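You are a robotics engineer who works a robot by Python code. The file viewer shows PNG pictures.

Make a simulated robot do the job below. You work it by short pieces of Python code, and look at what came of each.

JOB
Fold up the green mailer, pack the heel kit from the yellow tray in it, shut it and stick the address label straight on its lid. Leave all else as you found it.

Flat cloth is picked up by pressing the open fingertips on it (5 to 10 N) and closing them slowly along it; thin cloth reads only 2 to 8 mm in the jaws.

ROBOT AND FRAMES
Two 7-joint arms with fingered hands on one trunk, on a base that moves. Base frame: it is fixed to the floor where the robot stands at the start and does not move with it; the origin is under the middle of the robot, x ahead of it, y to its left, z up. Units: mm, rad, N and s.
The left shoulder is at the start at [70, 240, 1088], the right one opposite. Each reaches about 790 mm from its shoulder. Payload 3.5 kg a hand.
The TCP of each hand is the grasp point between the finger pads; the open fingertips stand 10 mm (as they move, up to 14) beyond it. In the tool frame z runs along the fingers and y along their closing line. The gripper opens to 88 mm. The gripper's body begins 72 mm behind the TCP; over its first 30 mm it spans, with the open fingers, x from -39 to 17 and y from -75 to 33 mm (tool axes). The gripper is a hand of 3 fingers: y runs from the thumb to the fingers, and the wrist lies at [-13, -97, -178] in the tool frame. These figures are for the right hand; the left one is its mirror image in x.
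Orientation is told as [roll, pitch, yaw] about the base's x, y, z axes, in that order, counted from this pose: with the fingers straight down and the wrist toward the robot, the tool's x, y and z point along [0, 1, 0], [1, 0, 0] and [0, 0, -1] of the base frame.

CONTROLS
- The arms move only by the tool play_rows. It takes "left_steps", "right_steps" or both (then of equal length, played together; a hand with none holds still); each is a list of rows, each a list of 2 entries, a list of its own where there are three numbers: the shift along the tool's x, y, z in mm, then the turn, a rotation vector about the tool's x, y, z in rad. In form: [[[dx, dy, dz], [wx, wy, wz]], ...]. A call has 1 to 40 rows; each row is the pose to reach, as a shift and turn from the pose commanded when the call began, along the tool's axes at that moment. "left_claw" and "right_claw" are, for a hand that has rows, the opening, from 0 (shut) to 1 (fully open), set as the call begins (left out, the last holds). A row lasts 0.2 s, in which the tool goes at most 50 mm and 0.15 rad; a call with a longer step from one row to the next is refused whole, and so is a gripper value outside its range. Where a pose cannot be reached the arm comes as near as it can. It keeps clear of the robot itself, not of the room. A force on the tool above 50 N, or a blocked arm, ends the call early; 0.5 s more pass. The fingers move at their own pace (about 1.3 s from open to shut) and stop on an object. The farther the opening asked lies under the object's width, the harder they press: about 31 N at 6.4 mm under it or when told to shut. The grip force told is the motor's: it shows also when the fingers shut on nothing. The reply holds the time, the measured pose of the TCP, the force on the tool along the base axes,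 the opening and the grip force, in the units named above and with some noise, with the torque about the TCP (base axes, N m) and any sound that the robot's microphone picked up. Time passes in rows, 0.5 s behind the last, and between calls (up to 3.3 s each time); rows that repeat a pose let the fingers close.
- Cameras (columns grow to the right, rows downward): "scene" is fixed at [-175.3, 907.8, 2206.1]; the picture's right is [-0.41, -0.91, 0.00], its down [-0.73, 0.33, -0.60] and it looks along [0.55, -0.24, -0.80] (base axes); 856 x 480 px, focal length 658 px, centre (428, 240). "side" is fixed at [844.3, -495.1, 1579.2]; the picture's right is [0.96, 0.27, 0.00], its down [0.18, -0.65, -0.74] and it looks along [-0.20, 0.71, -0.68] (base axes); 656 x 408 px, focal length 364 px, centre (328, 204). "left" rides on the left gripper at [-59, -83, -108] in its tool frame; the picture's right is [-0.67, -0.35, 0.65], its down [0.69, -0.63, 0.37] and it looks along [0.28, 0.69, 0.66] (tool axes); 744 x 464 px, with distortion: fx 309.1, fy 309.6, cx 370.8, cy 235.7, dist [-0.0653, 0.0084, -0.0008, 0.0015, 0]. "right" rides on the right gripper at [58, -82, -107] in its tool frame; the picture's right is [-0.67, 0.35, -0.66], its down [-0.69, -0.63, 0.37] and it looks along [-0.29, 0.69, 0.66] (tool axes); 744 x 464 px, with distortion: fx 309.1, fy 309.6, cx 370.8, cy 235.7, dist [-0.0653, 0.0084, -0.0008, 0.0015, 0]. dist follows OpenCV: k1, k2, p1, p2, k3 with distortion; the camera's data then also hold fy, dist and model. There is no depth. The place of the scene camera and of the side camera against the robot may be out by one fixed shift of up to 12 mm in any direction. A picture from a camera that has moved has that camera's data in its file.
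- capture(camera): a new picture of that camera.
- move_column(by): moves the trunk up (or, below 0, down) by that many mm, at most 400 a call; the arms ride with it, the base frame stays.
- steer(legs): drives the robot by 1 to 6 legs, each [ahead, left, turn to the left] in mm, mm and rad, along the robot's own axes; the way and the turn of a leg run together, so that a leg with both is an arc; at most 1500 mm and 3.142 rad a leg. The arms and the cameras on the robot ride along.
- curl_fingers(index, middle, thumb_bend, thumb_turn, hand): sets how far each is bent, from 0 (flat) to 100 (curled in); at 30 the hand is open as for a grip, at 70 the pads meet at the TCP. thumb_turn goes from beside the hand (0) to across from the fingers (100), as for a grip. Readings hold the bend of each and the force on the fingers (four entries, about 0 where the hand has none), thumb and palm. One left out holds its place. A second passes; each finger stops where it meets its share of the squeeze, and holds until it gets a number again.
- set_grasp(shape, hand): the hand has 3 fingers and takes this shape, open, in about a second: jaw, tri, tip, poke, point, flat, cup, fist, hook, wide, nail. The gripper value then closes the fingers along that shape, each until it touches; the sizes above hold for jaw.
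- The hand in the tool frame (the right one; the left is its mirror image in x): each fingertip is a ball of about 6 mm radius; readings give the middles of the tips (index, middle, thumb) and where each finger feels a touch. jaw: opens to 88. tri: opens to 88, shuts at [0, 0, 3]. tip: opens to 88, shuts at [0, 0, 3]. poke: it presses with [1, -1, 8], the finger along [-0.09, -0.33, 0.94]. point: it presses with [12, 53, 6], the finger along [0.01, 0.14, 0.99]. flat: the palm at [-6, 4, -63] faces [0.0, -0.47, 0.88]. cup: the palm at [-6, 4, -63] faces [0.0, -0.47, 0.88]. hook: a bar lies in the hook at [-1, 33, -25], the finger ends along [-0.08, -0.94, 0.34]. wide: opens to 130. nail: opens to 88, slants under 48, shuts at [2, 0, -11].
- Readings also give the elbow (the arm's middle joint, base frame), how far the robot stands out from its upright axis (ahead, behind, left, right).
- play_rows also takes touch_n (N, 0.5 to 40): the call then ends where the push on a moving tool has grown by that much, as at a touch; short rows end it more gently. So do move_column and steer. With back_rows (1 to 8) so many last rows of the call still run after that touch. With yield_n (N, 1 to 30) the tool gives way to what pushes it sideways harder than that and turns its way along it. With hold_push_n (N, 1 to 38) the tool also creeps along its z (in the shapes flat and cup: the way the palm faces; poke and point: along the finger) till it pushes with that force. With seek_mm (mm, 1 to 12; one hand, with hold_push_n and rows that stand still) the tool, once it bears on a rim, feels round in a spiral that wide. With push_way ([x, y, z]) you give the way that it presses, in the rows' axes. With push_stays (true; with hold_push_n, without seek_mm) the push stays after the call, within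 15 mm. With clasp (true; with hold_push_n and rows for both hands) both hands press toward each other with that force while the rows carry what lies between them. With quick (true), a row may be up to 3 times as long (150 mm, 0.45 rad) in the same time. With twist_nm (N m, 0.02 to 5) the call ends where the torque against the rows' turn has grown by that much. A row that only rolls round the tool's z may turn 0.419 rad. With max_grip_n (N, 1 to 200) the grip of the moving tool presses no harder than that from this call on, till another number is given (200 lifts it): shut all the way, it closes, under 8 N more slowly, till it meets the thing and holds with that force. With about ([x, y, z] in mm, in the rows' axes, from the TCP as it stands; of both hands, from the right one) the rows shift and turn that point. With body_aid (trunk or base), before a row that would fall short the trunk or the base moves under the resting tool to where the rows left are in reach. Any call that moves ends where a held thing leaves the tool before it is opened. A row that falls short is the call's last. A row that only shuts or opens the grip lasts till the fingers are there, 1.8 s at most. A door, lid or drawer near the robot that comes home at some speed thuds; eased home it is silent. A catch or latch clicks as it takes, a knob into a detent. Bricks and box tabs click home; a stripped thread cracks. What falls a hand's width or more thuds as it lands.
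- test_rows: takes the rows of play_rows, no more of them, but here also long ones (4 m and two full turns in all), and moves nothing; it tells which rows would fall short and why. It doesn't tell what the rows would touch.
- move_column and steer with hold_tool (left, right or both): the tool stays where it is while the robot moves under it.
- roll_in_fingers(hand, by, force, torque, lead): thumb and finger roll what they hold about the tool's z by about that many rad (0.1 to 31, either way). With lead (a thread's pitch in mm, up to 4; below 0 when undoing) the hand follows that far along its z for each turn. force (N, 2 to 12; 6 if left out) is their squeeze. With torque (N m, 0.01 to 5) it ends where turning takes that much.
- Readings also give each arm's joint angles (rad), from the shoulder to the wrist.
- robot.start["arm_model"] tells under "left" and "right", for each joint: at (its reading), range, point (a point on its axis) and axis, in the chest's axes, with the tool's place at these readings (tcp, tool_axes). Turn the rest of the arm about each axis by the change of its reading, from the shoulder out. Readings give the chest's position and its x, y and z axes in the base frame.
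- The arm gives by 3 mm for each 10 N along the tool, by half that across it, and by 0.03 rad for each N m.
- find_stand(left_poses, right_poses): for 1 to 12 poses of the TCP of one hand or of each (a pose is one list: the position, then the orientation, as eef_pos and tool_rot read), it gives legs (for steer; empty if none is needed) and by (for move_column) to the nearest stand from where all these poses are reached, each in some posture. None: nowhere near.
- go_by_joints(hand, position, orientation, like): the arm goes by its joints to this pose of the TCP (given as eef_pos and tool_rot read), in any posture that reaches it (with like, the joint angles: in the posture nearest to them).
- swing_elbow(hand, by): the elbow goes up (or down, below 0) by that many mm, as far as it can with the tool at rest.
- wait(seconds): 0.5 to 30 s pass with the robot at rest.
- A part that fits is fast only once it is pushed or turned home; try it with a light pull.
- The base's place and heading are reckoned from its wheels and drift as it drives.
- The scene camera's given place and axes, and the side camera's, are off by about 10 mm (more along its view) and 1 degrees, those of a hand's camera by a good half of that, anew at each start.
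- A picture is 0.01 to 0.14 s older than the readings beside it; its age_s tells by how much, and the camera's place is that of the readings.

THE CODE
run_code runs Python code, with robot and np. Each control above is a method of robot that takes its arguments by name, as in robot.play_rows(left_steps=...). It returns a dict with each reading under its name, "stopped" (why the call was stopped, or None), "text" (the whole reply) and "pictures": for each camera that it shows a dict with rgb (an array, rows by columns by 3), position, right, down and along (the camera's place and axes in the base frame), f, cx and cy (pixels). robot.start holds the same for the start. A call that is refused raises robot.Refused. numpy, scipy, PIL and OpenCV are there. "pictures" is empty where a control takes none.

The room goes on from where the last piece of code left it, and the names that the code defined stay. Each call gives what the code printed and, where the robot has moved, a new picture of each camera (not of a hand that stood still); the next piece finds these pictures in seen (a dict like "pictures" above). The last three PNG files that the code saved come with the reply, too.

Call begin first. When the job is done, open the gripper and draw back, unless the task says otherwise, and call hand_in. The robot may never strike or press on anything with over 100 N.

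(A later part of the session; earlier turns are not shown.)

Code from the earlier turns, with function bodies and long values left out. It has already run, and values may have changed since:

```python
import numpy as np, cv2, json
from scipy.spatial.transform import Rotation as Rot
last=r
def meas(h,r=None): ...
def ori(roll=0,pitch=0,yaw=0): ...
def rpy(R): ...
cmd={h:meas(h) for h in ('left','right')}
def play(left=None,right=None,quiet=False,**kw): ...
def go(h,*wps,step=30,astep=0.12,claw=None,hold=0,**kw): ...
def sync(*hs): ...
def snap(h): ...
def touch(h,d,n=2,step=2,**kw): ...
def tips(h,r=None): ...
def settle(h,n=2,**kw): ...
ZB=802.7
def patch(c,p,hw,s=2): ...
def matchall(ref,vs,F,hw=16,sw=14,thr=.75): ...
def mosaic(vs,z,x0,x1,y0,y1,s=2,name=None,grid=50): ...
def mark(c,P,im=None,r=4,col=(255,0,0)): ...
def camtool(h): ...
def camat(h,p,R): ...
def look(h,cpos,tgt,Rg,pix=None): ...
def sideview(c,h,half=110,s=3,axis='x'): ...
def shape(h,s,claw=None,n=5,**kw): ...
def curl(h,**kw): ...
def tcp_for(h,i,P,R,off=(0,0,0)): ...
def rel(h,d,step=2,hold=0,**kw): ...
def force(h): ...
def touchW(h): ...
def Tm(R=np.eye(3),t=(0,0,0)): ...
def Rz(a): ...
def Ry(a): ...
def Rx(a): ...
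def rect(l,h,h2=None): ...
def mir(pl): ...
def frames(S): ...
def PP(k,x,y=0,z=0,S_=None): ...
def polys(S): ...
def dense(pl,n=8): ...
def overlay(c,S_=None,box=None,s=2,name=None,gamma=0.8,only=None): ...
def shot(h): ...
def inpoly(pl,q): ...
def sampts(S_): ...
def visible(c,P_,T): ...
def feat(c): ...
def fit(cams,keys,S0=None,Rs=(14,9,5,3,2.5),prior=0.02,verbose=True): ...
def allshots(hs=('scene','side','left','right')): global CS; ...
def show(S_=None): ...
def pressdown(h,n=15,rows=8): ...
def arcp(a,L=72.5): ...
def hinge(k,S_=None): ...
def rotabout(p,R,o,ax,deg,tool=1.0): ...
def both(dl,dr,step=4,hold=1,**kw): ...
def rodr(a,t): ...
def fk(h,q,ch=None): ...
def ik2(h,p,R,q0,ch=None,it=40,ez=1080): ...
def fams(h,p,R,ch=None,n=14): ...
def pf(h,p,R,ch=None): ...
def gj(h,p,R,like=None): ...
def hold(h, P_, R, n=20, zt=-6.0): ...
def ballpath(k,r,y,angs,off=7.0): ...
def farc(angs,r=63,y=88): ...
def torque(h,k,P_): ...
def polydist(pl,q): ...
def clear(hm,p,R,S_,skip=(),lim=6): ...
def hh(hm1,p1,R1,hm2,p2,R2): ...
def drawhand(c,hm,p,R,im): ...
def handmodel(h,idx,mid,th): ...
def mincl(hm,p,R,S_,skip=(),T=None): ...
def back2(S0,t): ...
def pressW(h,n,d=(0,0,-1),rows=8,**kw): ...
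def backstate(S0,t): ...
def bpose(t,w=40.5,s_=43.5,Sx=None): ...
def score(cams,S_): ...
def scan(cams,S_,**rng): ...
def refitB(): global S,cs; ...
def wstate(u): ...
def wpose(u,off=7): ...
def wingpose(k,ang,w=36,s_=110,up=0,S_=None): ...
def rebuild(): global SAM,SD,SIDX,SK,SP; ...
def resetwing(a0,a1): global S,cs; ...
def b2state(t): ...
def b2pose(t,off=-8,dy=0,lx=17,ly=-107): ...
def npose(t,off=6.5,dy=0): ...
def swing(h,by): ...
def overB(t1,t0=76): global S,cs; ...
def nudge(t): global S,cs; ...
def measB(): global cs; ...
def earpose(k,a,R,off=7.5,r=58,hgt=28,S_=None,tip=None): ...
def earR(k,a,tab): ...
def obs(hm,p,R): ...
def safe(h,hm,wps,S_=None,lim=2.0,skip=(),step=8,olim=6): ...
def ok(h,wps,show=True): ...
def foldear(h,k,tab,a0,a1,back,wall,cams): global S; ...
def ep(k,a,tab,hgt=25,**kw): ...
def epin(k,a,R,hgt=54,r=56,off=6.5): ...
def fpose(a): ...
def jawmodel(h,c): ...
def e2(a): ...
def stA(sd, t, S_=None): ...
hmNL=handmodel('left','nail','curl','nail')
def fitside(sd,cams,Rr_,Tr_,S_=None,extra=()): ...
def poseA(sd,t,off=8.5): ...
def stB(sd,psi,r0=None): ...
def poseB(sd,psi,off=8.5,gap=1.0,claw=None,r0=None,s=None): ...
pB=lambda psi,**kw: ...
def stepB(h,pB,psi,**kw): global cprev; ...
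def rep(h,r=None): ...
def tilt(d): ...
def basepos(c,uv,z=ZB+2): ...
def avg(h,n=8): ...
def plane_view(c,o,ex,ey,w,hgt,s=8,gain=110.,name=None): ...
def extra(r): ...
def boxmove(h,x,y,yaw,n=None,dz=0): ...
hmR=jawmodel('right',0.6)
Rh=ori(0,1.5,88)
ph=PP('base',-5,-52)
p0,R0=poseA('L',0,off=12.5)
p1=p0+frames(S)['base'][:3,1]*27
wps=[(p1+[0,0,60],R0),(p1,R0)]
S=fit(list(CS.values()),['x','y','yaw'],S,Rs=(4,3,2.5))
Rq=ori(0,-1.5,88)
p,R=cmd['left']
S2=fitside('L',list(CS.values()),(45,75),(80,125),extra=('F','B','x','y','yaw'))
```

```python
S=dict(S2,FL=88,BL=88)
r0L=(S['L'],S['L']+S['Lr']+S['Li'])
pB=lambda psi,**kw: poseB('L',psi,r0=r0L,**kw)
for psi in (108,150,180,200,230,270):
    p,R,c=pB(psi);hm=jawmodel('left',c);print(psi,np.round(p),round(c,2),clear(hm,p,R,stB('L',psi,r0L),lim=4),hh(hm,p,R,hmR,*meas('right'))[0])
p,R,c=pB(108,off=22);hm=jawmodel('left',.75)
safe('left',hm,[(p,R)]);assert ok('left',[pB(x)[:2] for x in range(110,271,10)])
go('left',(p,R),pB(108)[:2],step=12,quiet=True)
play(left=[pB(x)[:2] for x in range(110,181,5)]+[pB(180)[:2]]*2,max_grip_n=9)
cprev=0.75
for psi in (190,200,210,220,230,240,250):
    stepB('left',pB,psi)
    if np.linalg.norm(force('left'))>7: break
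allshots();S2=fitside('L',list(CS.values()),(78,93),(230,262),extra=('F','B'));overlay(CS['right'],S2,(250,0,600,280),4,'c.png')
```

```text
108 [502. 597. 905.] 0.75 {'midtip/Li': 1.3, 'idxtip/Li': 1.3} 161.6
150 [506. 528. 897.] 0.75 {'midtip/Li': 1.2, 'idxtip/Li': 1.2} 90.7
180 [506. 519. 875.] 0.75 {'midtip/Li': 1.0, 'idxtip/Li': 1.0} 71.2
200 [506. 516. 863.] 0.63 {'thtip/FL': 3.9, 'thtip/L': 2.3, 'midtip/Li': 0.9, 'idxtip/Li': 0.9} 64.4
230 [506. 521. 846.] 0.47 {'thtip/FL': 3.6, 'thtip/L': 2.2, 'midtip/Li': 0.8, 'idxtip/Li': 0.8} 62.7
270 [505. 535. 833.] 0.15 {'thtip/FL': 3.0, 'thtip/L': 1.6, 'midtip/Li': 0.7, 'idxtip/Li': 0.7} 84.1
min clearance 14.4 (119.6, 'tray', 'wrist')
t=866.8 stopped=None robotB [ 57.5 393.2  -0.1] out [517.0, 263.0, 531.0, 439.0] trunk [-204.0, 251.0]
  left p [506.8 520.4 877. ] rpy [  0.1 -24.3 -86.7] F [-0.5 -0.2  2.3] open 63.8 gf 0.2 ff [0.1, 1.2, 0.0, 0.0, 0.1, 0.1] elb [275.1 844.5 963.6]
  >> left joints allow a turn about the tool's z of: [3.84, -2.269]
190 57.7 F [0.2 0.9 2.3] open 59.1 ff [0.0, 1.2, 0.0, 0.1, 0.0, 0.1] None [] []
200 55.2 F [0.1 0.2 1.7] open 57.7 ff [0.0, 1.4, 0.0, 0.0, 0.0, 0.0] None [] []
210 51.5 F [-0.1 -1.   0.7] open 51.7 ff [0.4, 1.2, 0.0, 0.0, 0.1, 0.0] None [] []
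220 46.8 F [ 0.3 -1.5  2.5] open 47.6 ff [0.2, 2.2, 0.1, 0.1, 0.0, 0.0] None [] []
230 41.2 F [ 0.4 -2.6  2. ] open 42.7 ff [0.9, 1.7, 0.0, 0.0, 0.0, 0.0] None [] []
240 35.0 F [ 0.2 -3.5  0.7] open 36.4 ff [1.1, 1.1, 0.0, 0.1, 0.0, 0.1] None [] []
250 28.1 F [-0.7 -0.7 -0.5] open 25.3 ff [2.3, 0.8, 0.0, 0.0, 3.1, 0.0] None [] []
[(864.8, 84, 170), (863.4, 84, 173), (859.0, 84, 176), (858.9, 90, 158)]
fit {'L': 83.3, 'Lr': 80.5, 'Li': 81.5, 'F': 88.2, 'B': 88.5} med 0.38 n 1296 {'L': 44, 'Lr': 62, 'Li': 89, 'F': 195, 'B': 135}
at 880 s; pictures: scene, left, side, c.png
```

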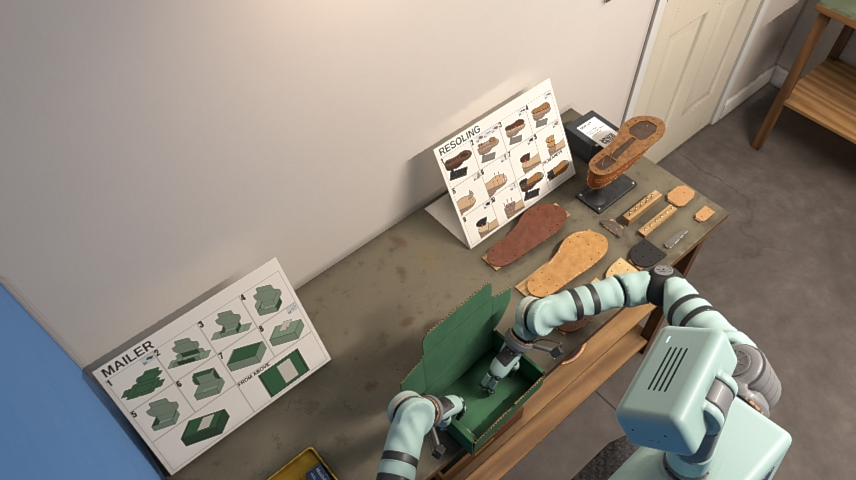

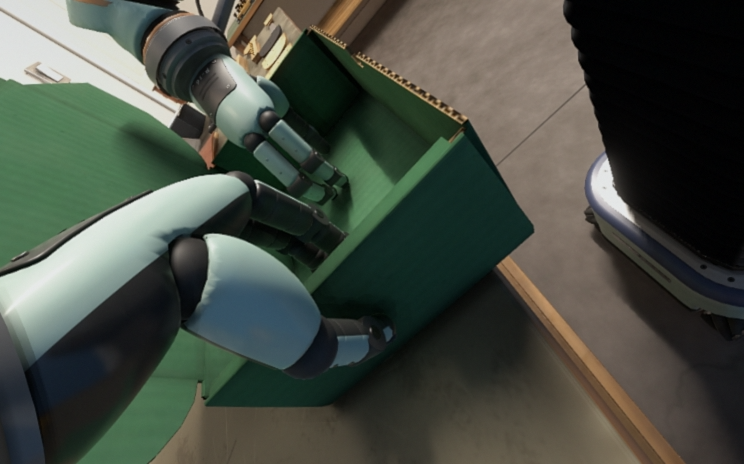

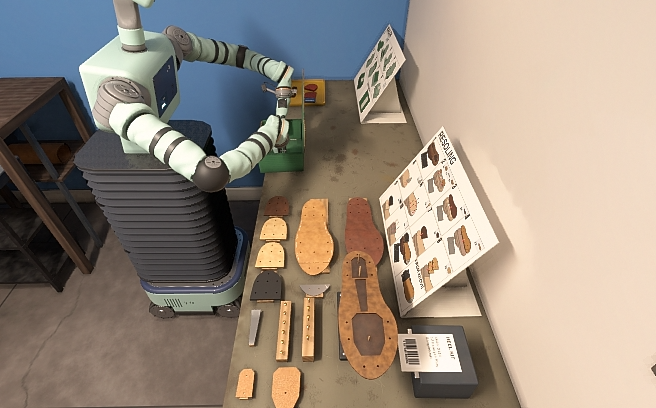

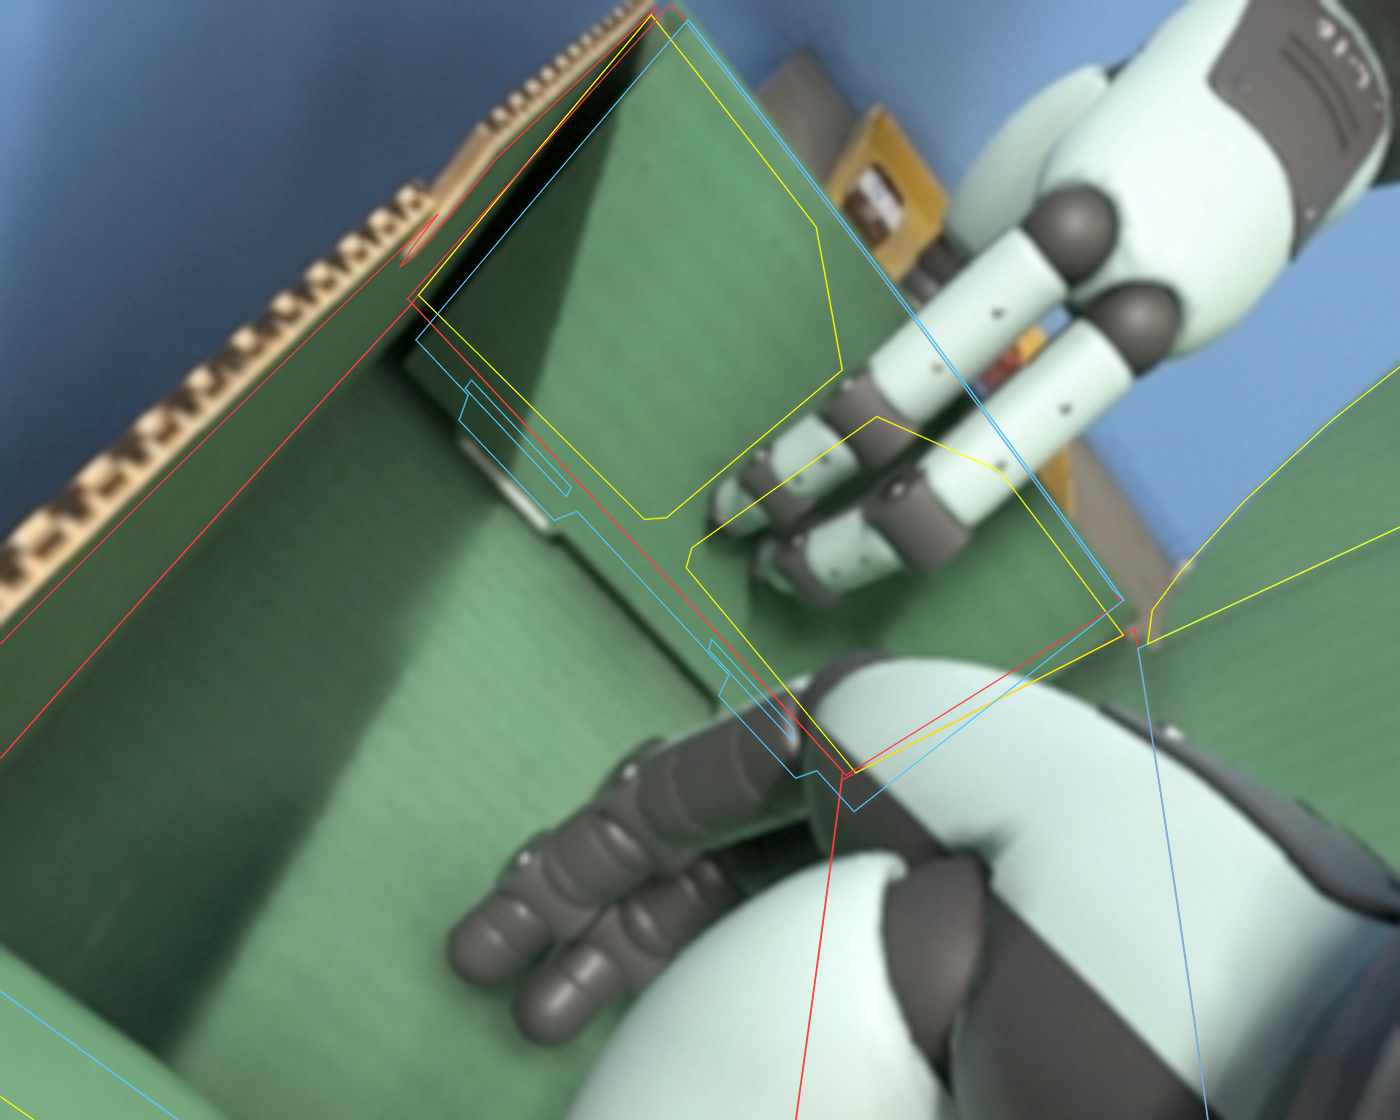

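```python
def inb(P): T=frames(S)['base'];return np.round((np.array(P)-T[:3,3])@T[:3,:3],1)
print(inb(meas('left')[0]),inb(tips('left')),inb(cmd['left'][0]))
ey=frames(S)['base'][:3,1]
for i in range(4):
    rel('left',-ey*1.2,hold=2,quiet=True);rep('left');print('   thumb',inb(tips('left')[2]))
    if force('left')@ey>2.5: break
allshots();S2=fitside('L',list(CS.values()),(78,93),(230,262),extra=('F','B'));overlay(CS['left'],S2,(250,0,600,280),4,'c.png')
```

```text
[ -1.8 105.3  36.6] [[ -7.1  87.4  34. ]
 [  7.4  86.6  33.4]
 [ -2.2 121.4  35.1]] [ -2.  106.1  35.8]
  F [-0.4 -1.4  0.8] open 27.9 gf 1.0 ff [1.0, 0.7, 0.0, 0.0, 0.3, 0.0] tips [ 18.7  19.6 -19.6] None {}
   thumb [ -2.7 124.2  34.5]
  F [ 0.2 -0.6  2.1] open 27.1 gf 1.3 ff [1.3, 0.7, 0.0, 0.1, 1.3, 0.0] tips [ 18.7  19.2 -19.6] None {}
   thumb [ -2.6 123.6  34.8]
  F [ 0.4 -0.7  1.1] open 27.1 gf 0.8 ff [0.9, 0.6, 0.0, 0.0, 0.9, 0.1] tips [ 18.7  19.2 -19.4] None {}
   thumb [ -2.1 123.1  35.8]
  F [-0.7  0.6  1.3] open 26.8 gf 0.1 ff [0.8, 0.4, 0.0, 0.0, 1.1, 0.0] tips [ 18.7  19.2 -21.1] None {}
   thumb [ -2.  121.8  35.6]
[(833.8, 84, 170), (831.6, 84, 173), (827.8, 84, 176), (822.1, 90, 140)]
fit {'L': 83.9, 'Lr': 79.7, 'Li': 83.6, 'F': 88.0, 'B': 88.7} med 0.46 n 1293 {'L': 39, 'Lr': 65, 'Li': 84, 'F': 197, 'B': 137}
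at 883 s; pictures: scene, left, side, c.png
```

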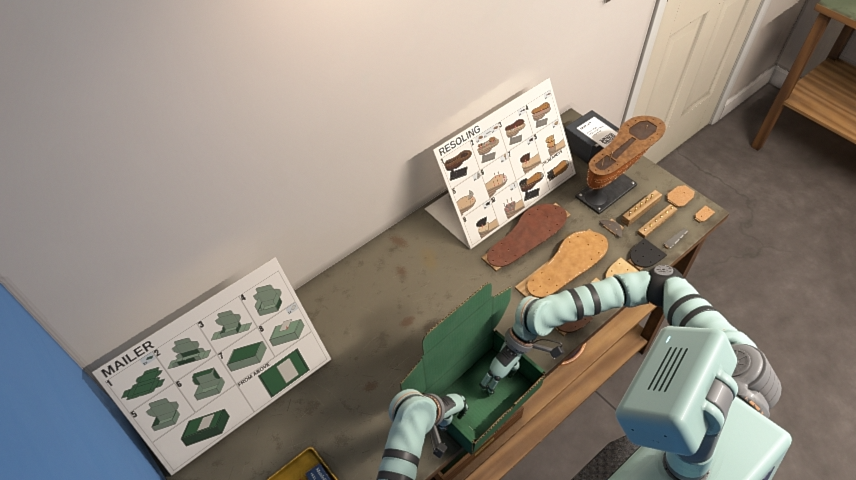

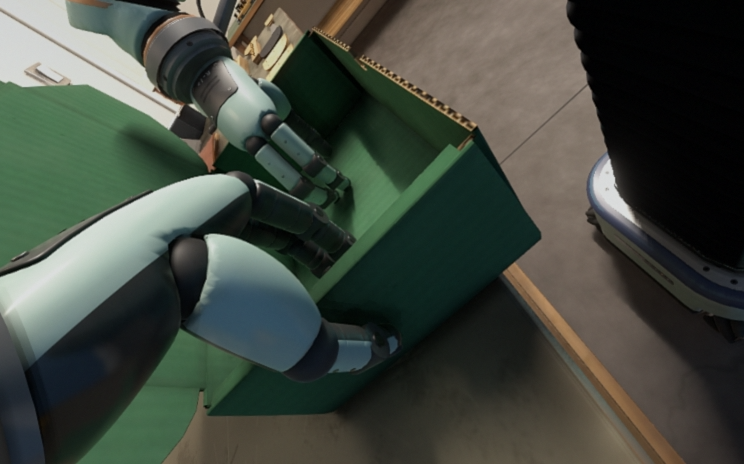

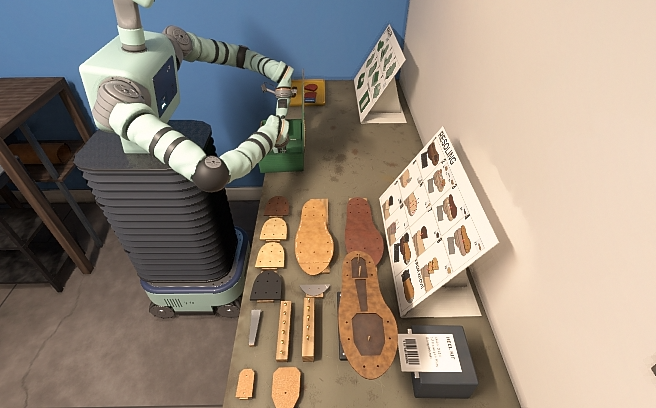

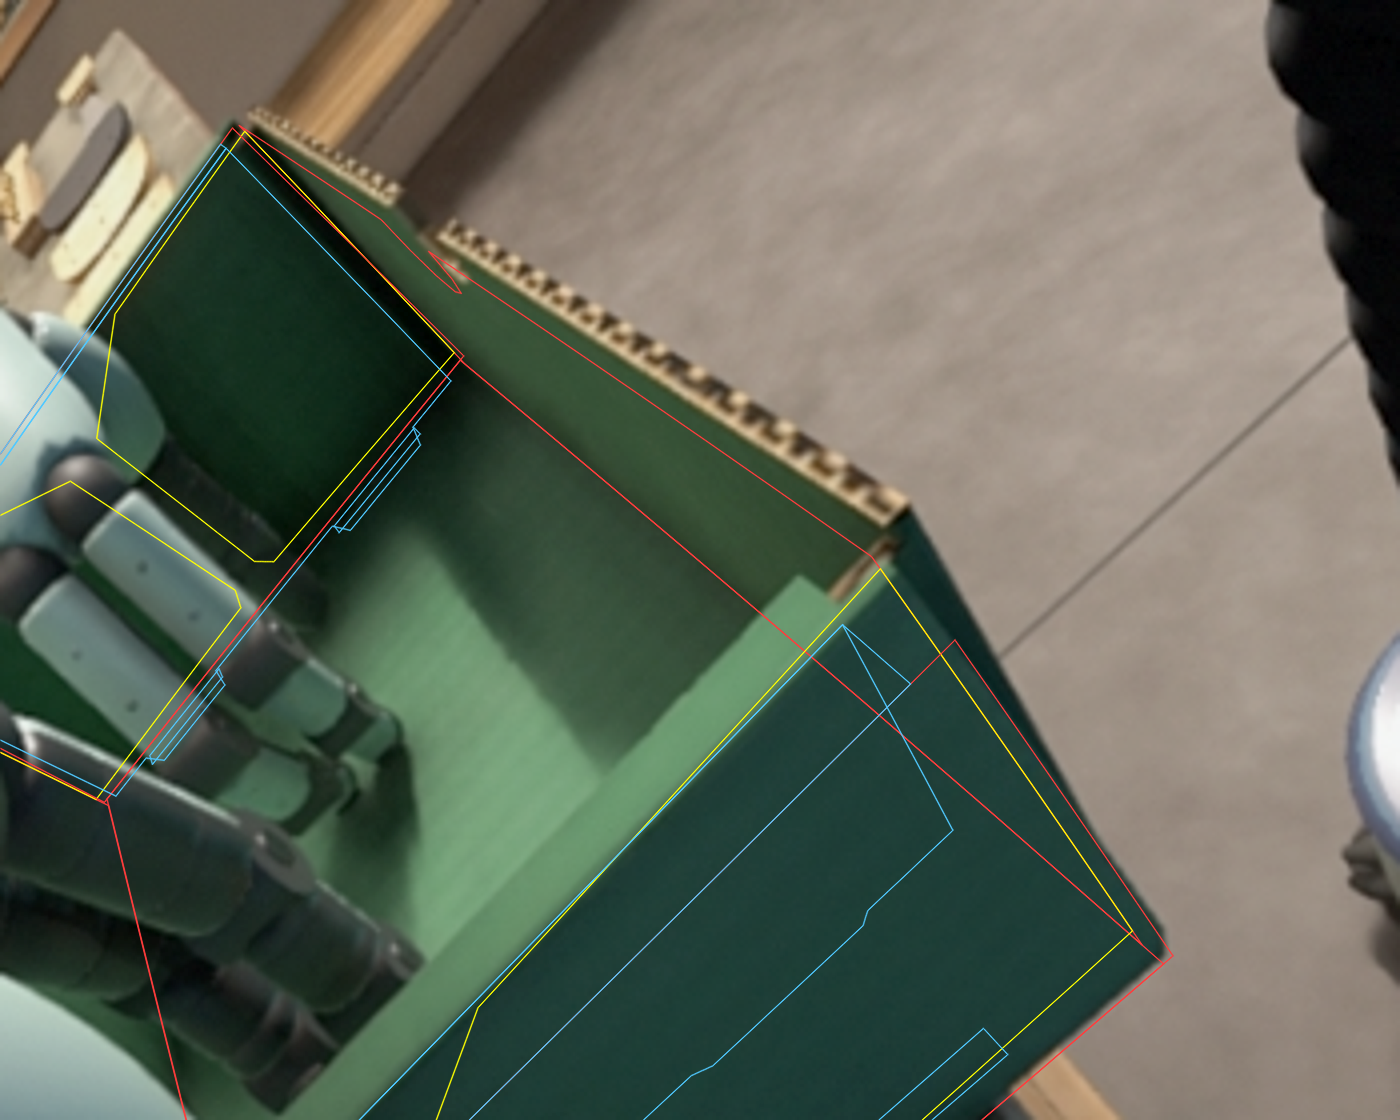

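```python
R=ori(0,0,-90+S['yaw'])
go('left',(PP('base',-2,107.5,32.5),R),step=2,hold=1,quiet=True);rep('left')
settle('left',2,left_claw=0.24,max_grip_n=14);rep('left')
go('left',(PP('base',-2,111,32),R),step=2,hold=1,quiet=True)
settle('left',3,left_claw=0.0,max_grip_n=18);rep('left')
p,R=cmd['left'];piv=p+R@np.array([0,-8,2.4]);ax=-frames(S)['base'][:3,0]
def tiltL(d,dy=0): 
    Q=Rot.from_rotvec(ax*np.radians(d)).as_matrix();return piv+Q@(p-piv)+ey*dy,Q@R
print(rpy(tiltL(10)[1]))
for d0,d1,y0,y1,g in ((0,5,0,1,20),(5,10,1,2,22),(10,14,2,3,24)):
    r=play(left=[tiltL(d,y) for d,y in zip(np.linspace(d0,d1,4)[1:],np.linspace(y0,y1,4)[1:])]+[tiltL(d1,y1)]*2,left_claw=0.0,max_grip_n=g,quiet=True);rep('left')
    dl=(d1,y1)
    if r['left_opening']<10.5 or 'heard' in r: break
c=avg('right',4);T=frames(S)['base'];im=plane_view(c,PP('base',-80,108,-12),T[:3,0],T[:3,2],160,45,9,170.,'a.png')
```

```text
F [-0.1 -1.4  0.8] open 28.2 gf 0.0 ff [0.8, 0.7, 0.0, 0.1, 0.0, 0.0] tips [ 20.9  21.1 -20.1] stopped in row 5 (left hand): the held thing left the tool; the commanded pose is now the measured one {}
  F [ 0.4  1.5 -0.3] open 22.1 gf 4.6 ff [3.0, 1.9, 0.0, 0.1, 6.3, 0.0] tips [ 15.9  16.9 -14.8] None {}
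  F [-0.1 -6.7  6.4] open 20.5 gf 17.8 ff [12.7, 7.6, 0.1, 0.0, 12.7, 0.1] tips [ 18.2  18.6 -11.4] None {}
[  0.  -10.  -86.8]
  F [-2.4 -7.   4.6] open 19.9 gf 19.9 ff [13.2, 8.1, 0.0, 0.0, 14.3, 0.1] tips [ 17.6  18.1 -11.1] None {}
  F [-0.4 -7.3  1. ] open 20.2 gf 21.6 ff [13.0, 7.5, 0.0, 0.0, 14.1, 0.0] tips [17.9 17.1 -7.6] None {}
  F [ 0.4 -5.2  0.2] open 17.3 gf 23.9 ff [13.0, 6.6, 0.1, 0.1, 15.4, 0.1] tips [15.1 15.8 -7.6] None {}
at 893 s; pictures: scene, left, side, a.png
```

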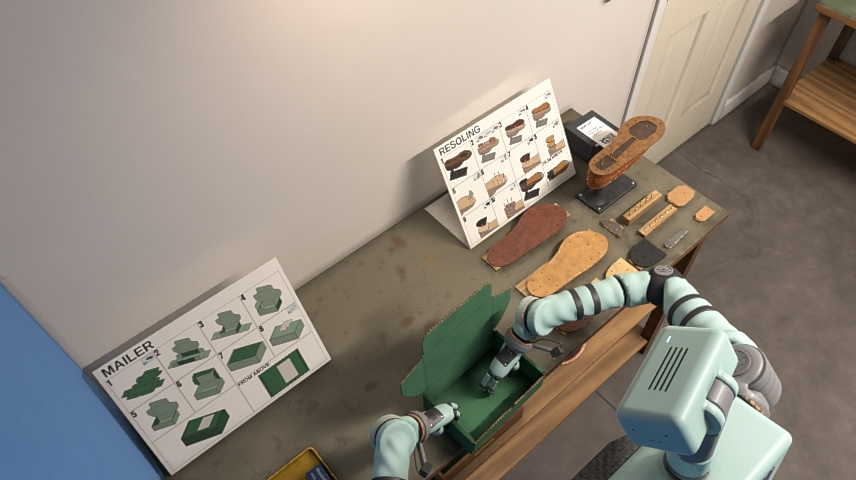

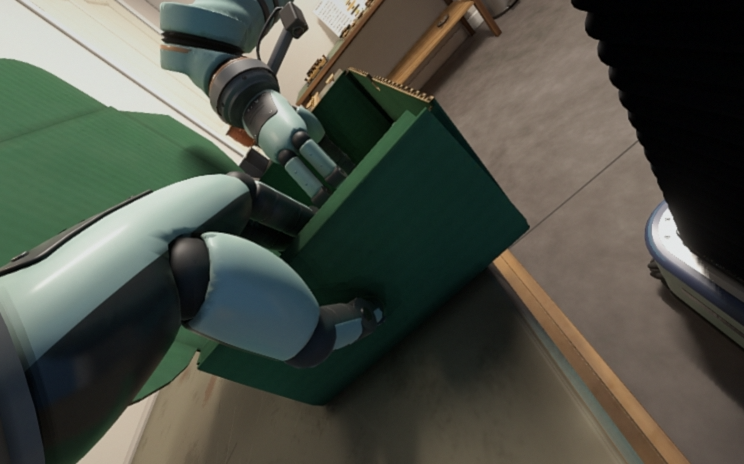

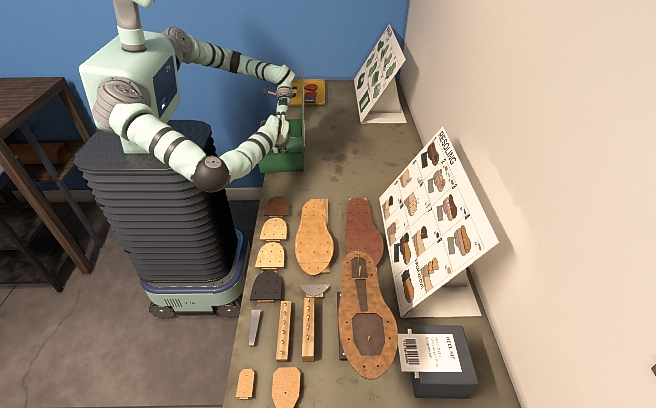

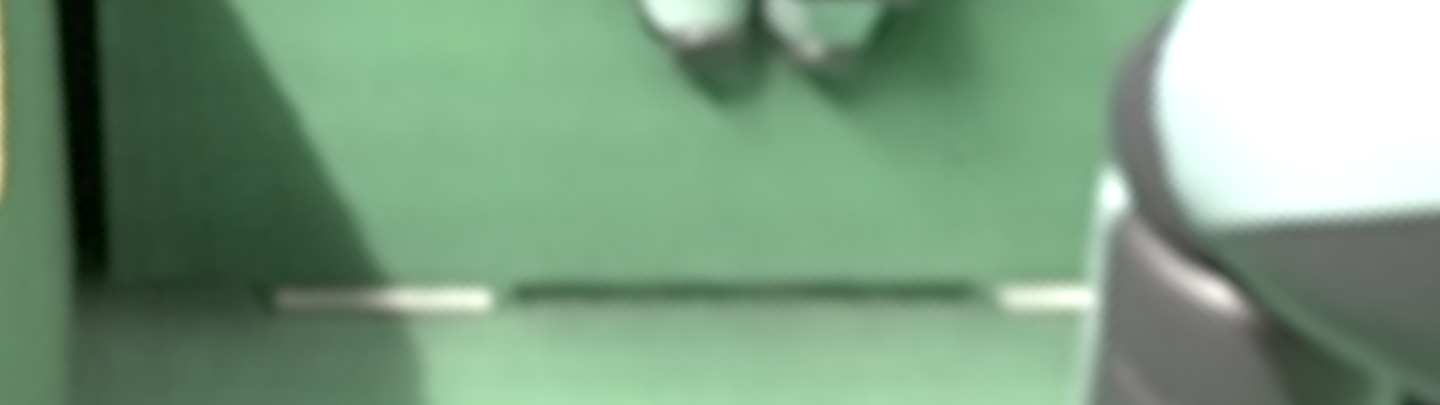

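```python
for d0,d1,y0,y1,g in ((14,17,3,3,27),(17,19,3,3.5,31)):
    r=play(left=[tiltL(d,y) for d,y in zip(np.linspace(d0,d1,4)[1:],np.linspace(y0,y1,4)[1:])]+[tiltL(d1,y1)]*3,left_claw=0.0,max_grip_n=g,quiet=True);rep('left')
    dl=(d1,y1)
    if r['left_opening']<10.5 or 'heard' in r: break
c=avg('right',4);im=plane_view(c,PP('base',-80,108,-12),T[:3,0],T[:3,2],160,45,9,170.,'a.png')
```

```text
F [-1.  -3.7 -0.3] open 12.3 gf 27.5 ff [15.9, 7.6, 0.0, 0.0, 21.1, 0.0] tips [11.1 12.1 -4.9] None {}
  F [-1.  -4.6 -0.1] open 11.5 gf 31.3 ff [20.5, 8.9, 0.0, 0.1, 24.5, 0.0] tips [10.1 13.  -4.9] None {}
at 895 s; pictures: scene, left, side, a.png
```

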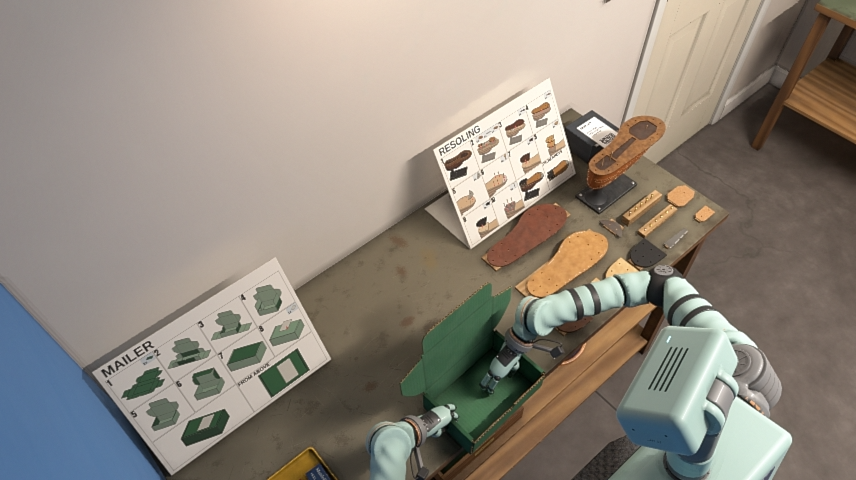

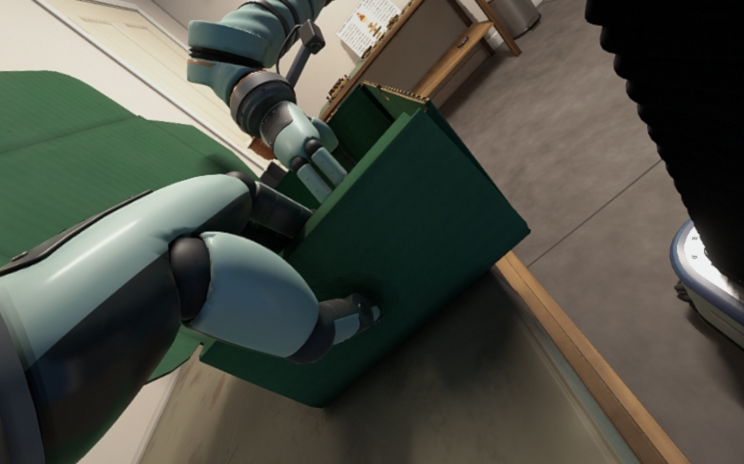

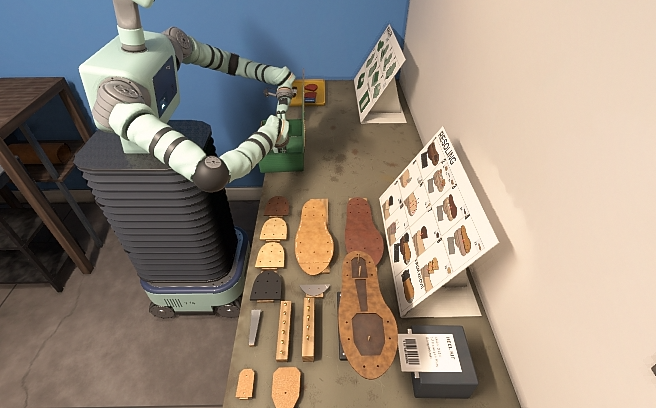

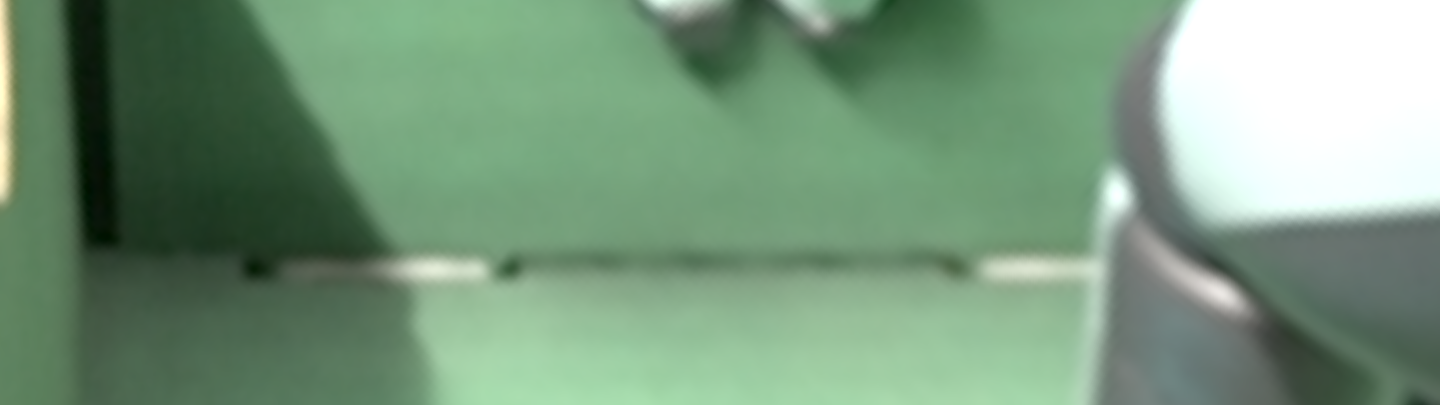

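```python
for d0,d1,y0,y1 in ((19,10,3.5,2),(10,2,2,2)):
    r=play(left=[tiltL(d,y) for d,y in zip(np.linspace(d0,d1,5)[1:],np.linspace(y0,y1,5)[1:])]+[tiltL(d1,y1)]*2,left_claw=0.0,max_grip_n=24,quiet=True);rep('left')
r=play(left=[tiltL(0,2)]*5,left_claw=0.22,quiet=True);rep('left')
c=avg('right',4);im=plane_view(c,PP('base',-80,108,-12),T[:3,0],T[:3,2],160,45,9,170.,'a.png')
```

```text
F [ 0.8 -1.1  2.7] open 10.2 gf 24.1 ff [14.1, 6.8, 0.0, 0.0, 19.2, 0.1] tips [10.1  9.6 -6.1] None {}
  F [ 0.5 -2.7  6. ] open 11.5 gf 24.3 ff [14.2, 6.1, 0.0, 0.0, 17.3, 0.0] tips [ 8.7 10.2 -7. ] None {}
  F [-0.1 -1.3  0.3] open 18.5 gf 0.0 ff [0.1, 0.4, 0.0, 0.1, 0.0, 0.0] tips [ 12.5  13.  -10.7] None {'heard': 'click, click'}
at 900 s; pictures: scene, left, side, a.png
```

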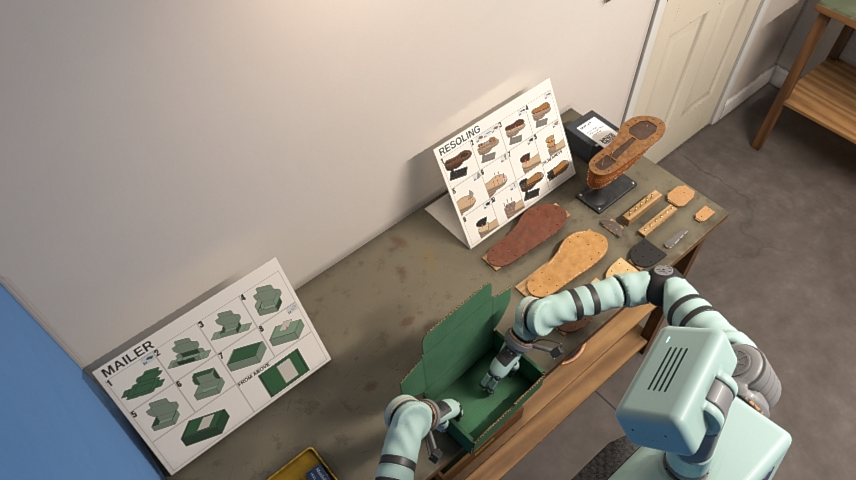

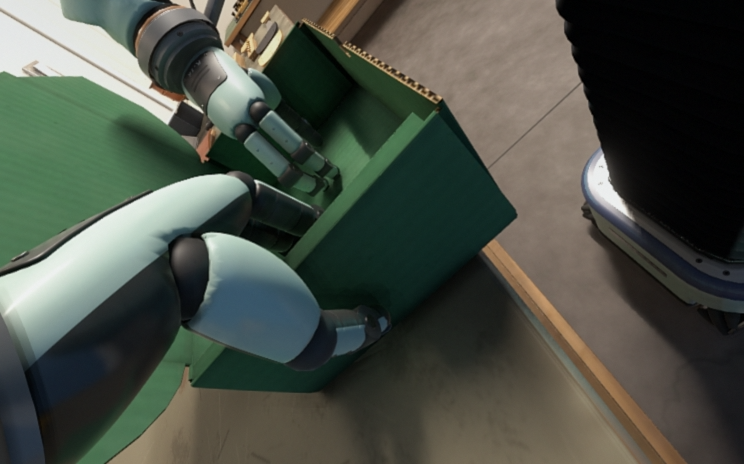

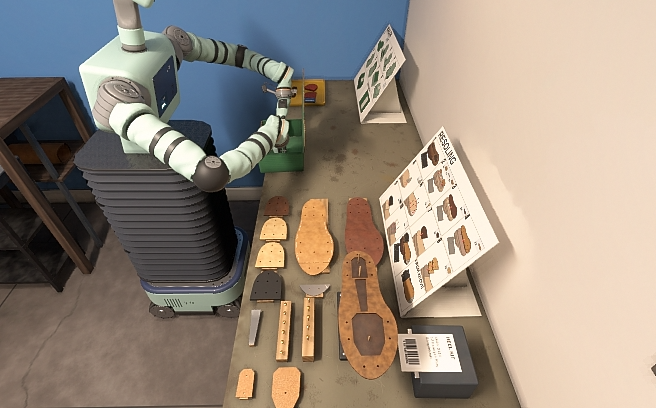

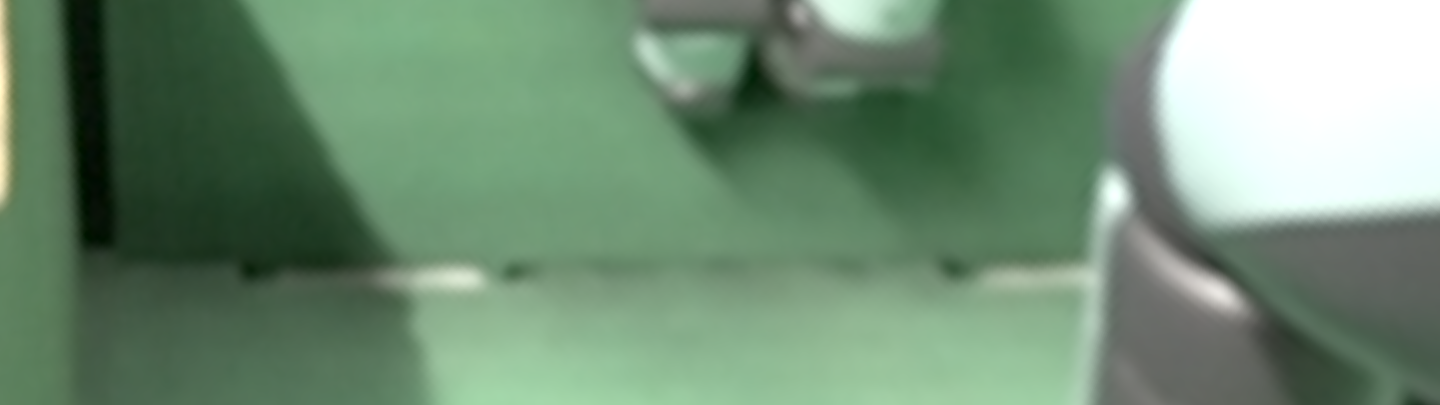

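```python
S.update(L=90,Lr=88,Li=92,FL=90,BL=90)
sync();p,R=cmd['right']
go('right',(p+[0,0,15],R),(p+[0,0,110],R),([500,230,960],ori(0,-20,80)),step=20,quiet=True)
allshots();S=fit(list(CS.values()),['x','y','yaw','F','B','lid'],S,Rs=(5,3,2.5))
print(inb(meas('left')[0]),inb(tips('left')))
r=play(left=[cmd['left']]*5,left_claw=0.0,max_grip_n=16,quiet=True);rep('left')
ps=boxmove('left',578,410,0.0);assert ok('left',ps);play(left=ps+[ps[-1]]*2)
settle('left',3,left_claw=0.4);print(extra(last))
p,R=cmd['left'];go('left',(p+[0,0,70],R),([520,620,960],ori(0,-20,-75)),step=20,quiet=True)
allshots();S=fit(list(CS.values()),['x','y','yaw','F','B','lid','WL','WR','T'],dict(S,x=578,y=410,yaw=0),Rs=(9,5,3,2.5));show(S)
```

```text
fit {'x': 512.7, 'y': 422.4, 'yaw': 3.0, 'F': 89.2, 'B': 87.9, 'lid': -2.0} med 0.34 n 1477 {'F': 196, 'B': 147, 'lid': 121}
[  0.1 111.7  30.6] [[ -5.8 100.8  29.7]
 [  8.6  99.7  30.1]
 [ -0.  122.4  29.9]]
  F [-0.1 -0.2 -0.7] open 5.2 gf 16.0 ff [8.0, 5.1, 0.0, 0.1, 12.9, 0.1] tips [  4.2   4.9 -12.3] None {}
t=908.7 stopped=None robotB [ 57.6 393.2  -0.1] out [590.0, 263.0, 478.0, 576.0] trunk [-204.0, 251.0]
  left p [576.  522.2 832. ] rpy [ -0.1   0.1 -89.6] F [-0.1 -0.1  0.3] open 3.4 gf 15.9 ff [8.9, 5.0, 0.0, 0.0, 13.7, 0.0] elb [ 355.7  796.7 1003.5]
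  >> left joints allow a turn about the tool's z of: [3.665, -2.269]
[]
fit {'x': 582.0, 'y': 413.5, 'yaw': 1.9, 'F': 87.7, 'B': 90.2, 'lid': -1.3, 'WL': -3.8, 'WR': 3.9, 'T': -11.9} med 0.5 n 1600 {'F': 225, 'B': 164, 'lid': 145, 'WL': 55, 'WR': 80, 'T': 113}
at 913 s; pictures: scene, right, left, side, a.png, b.png, c.png
```

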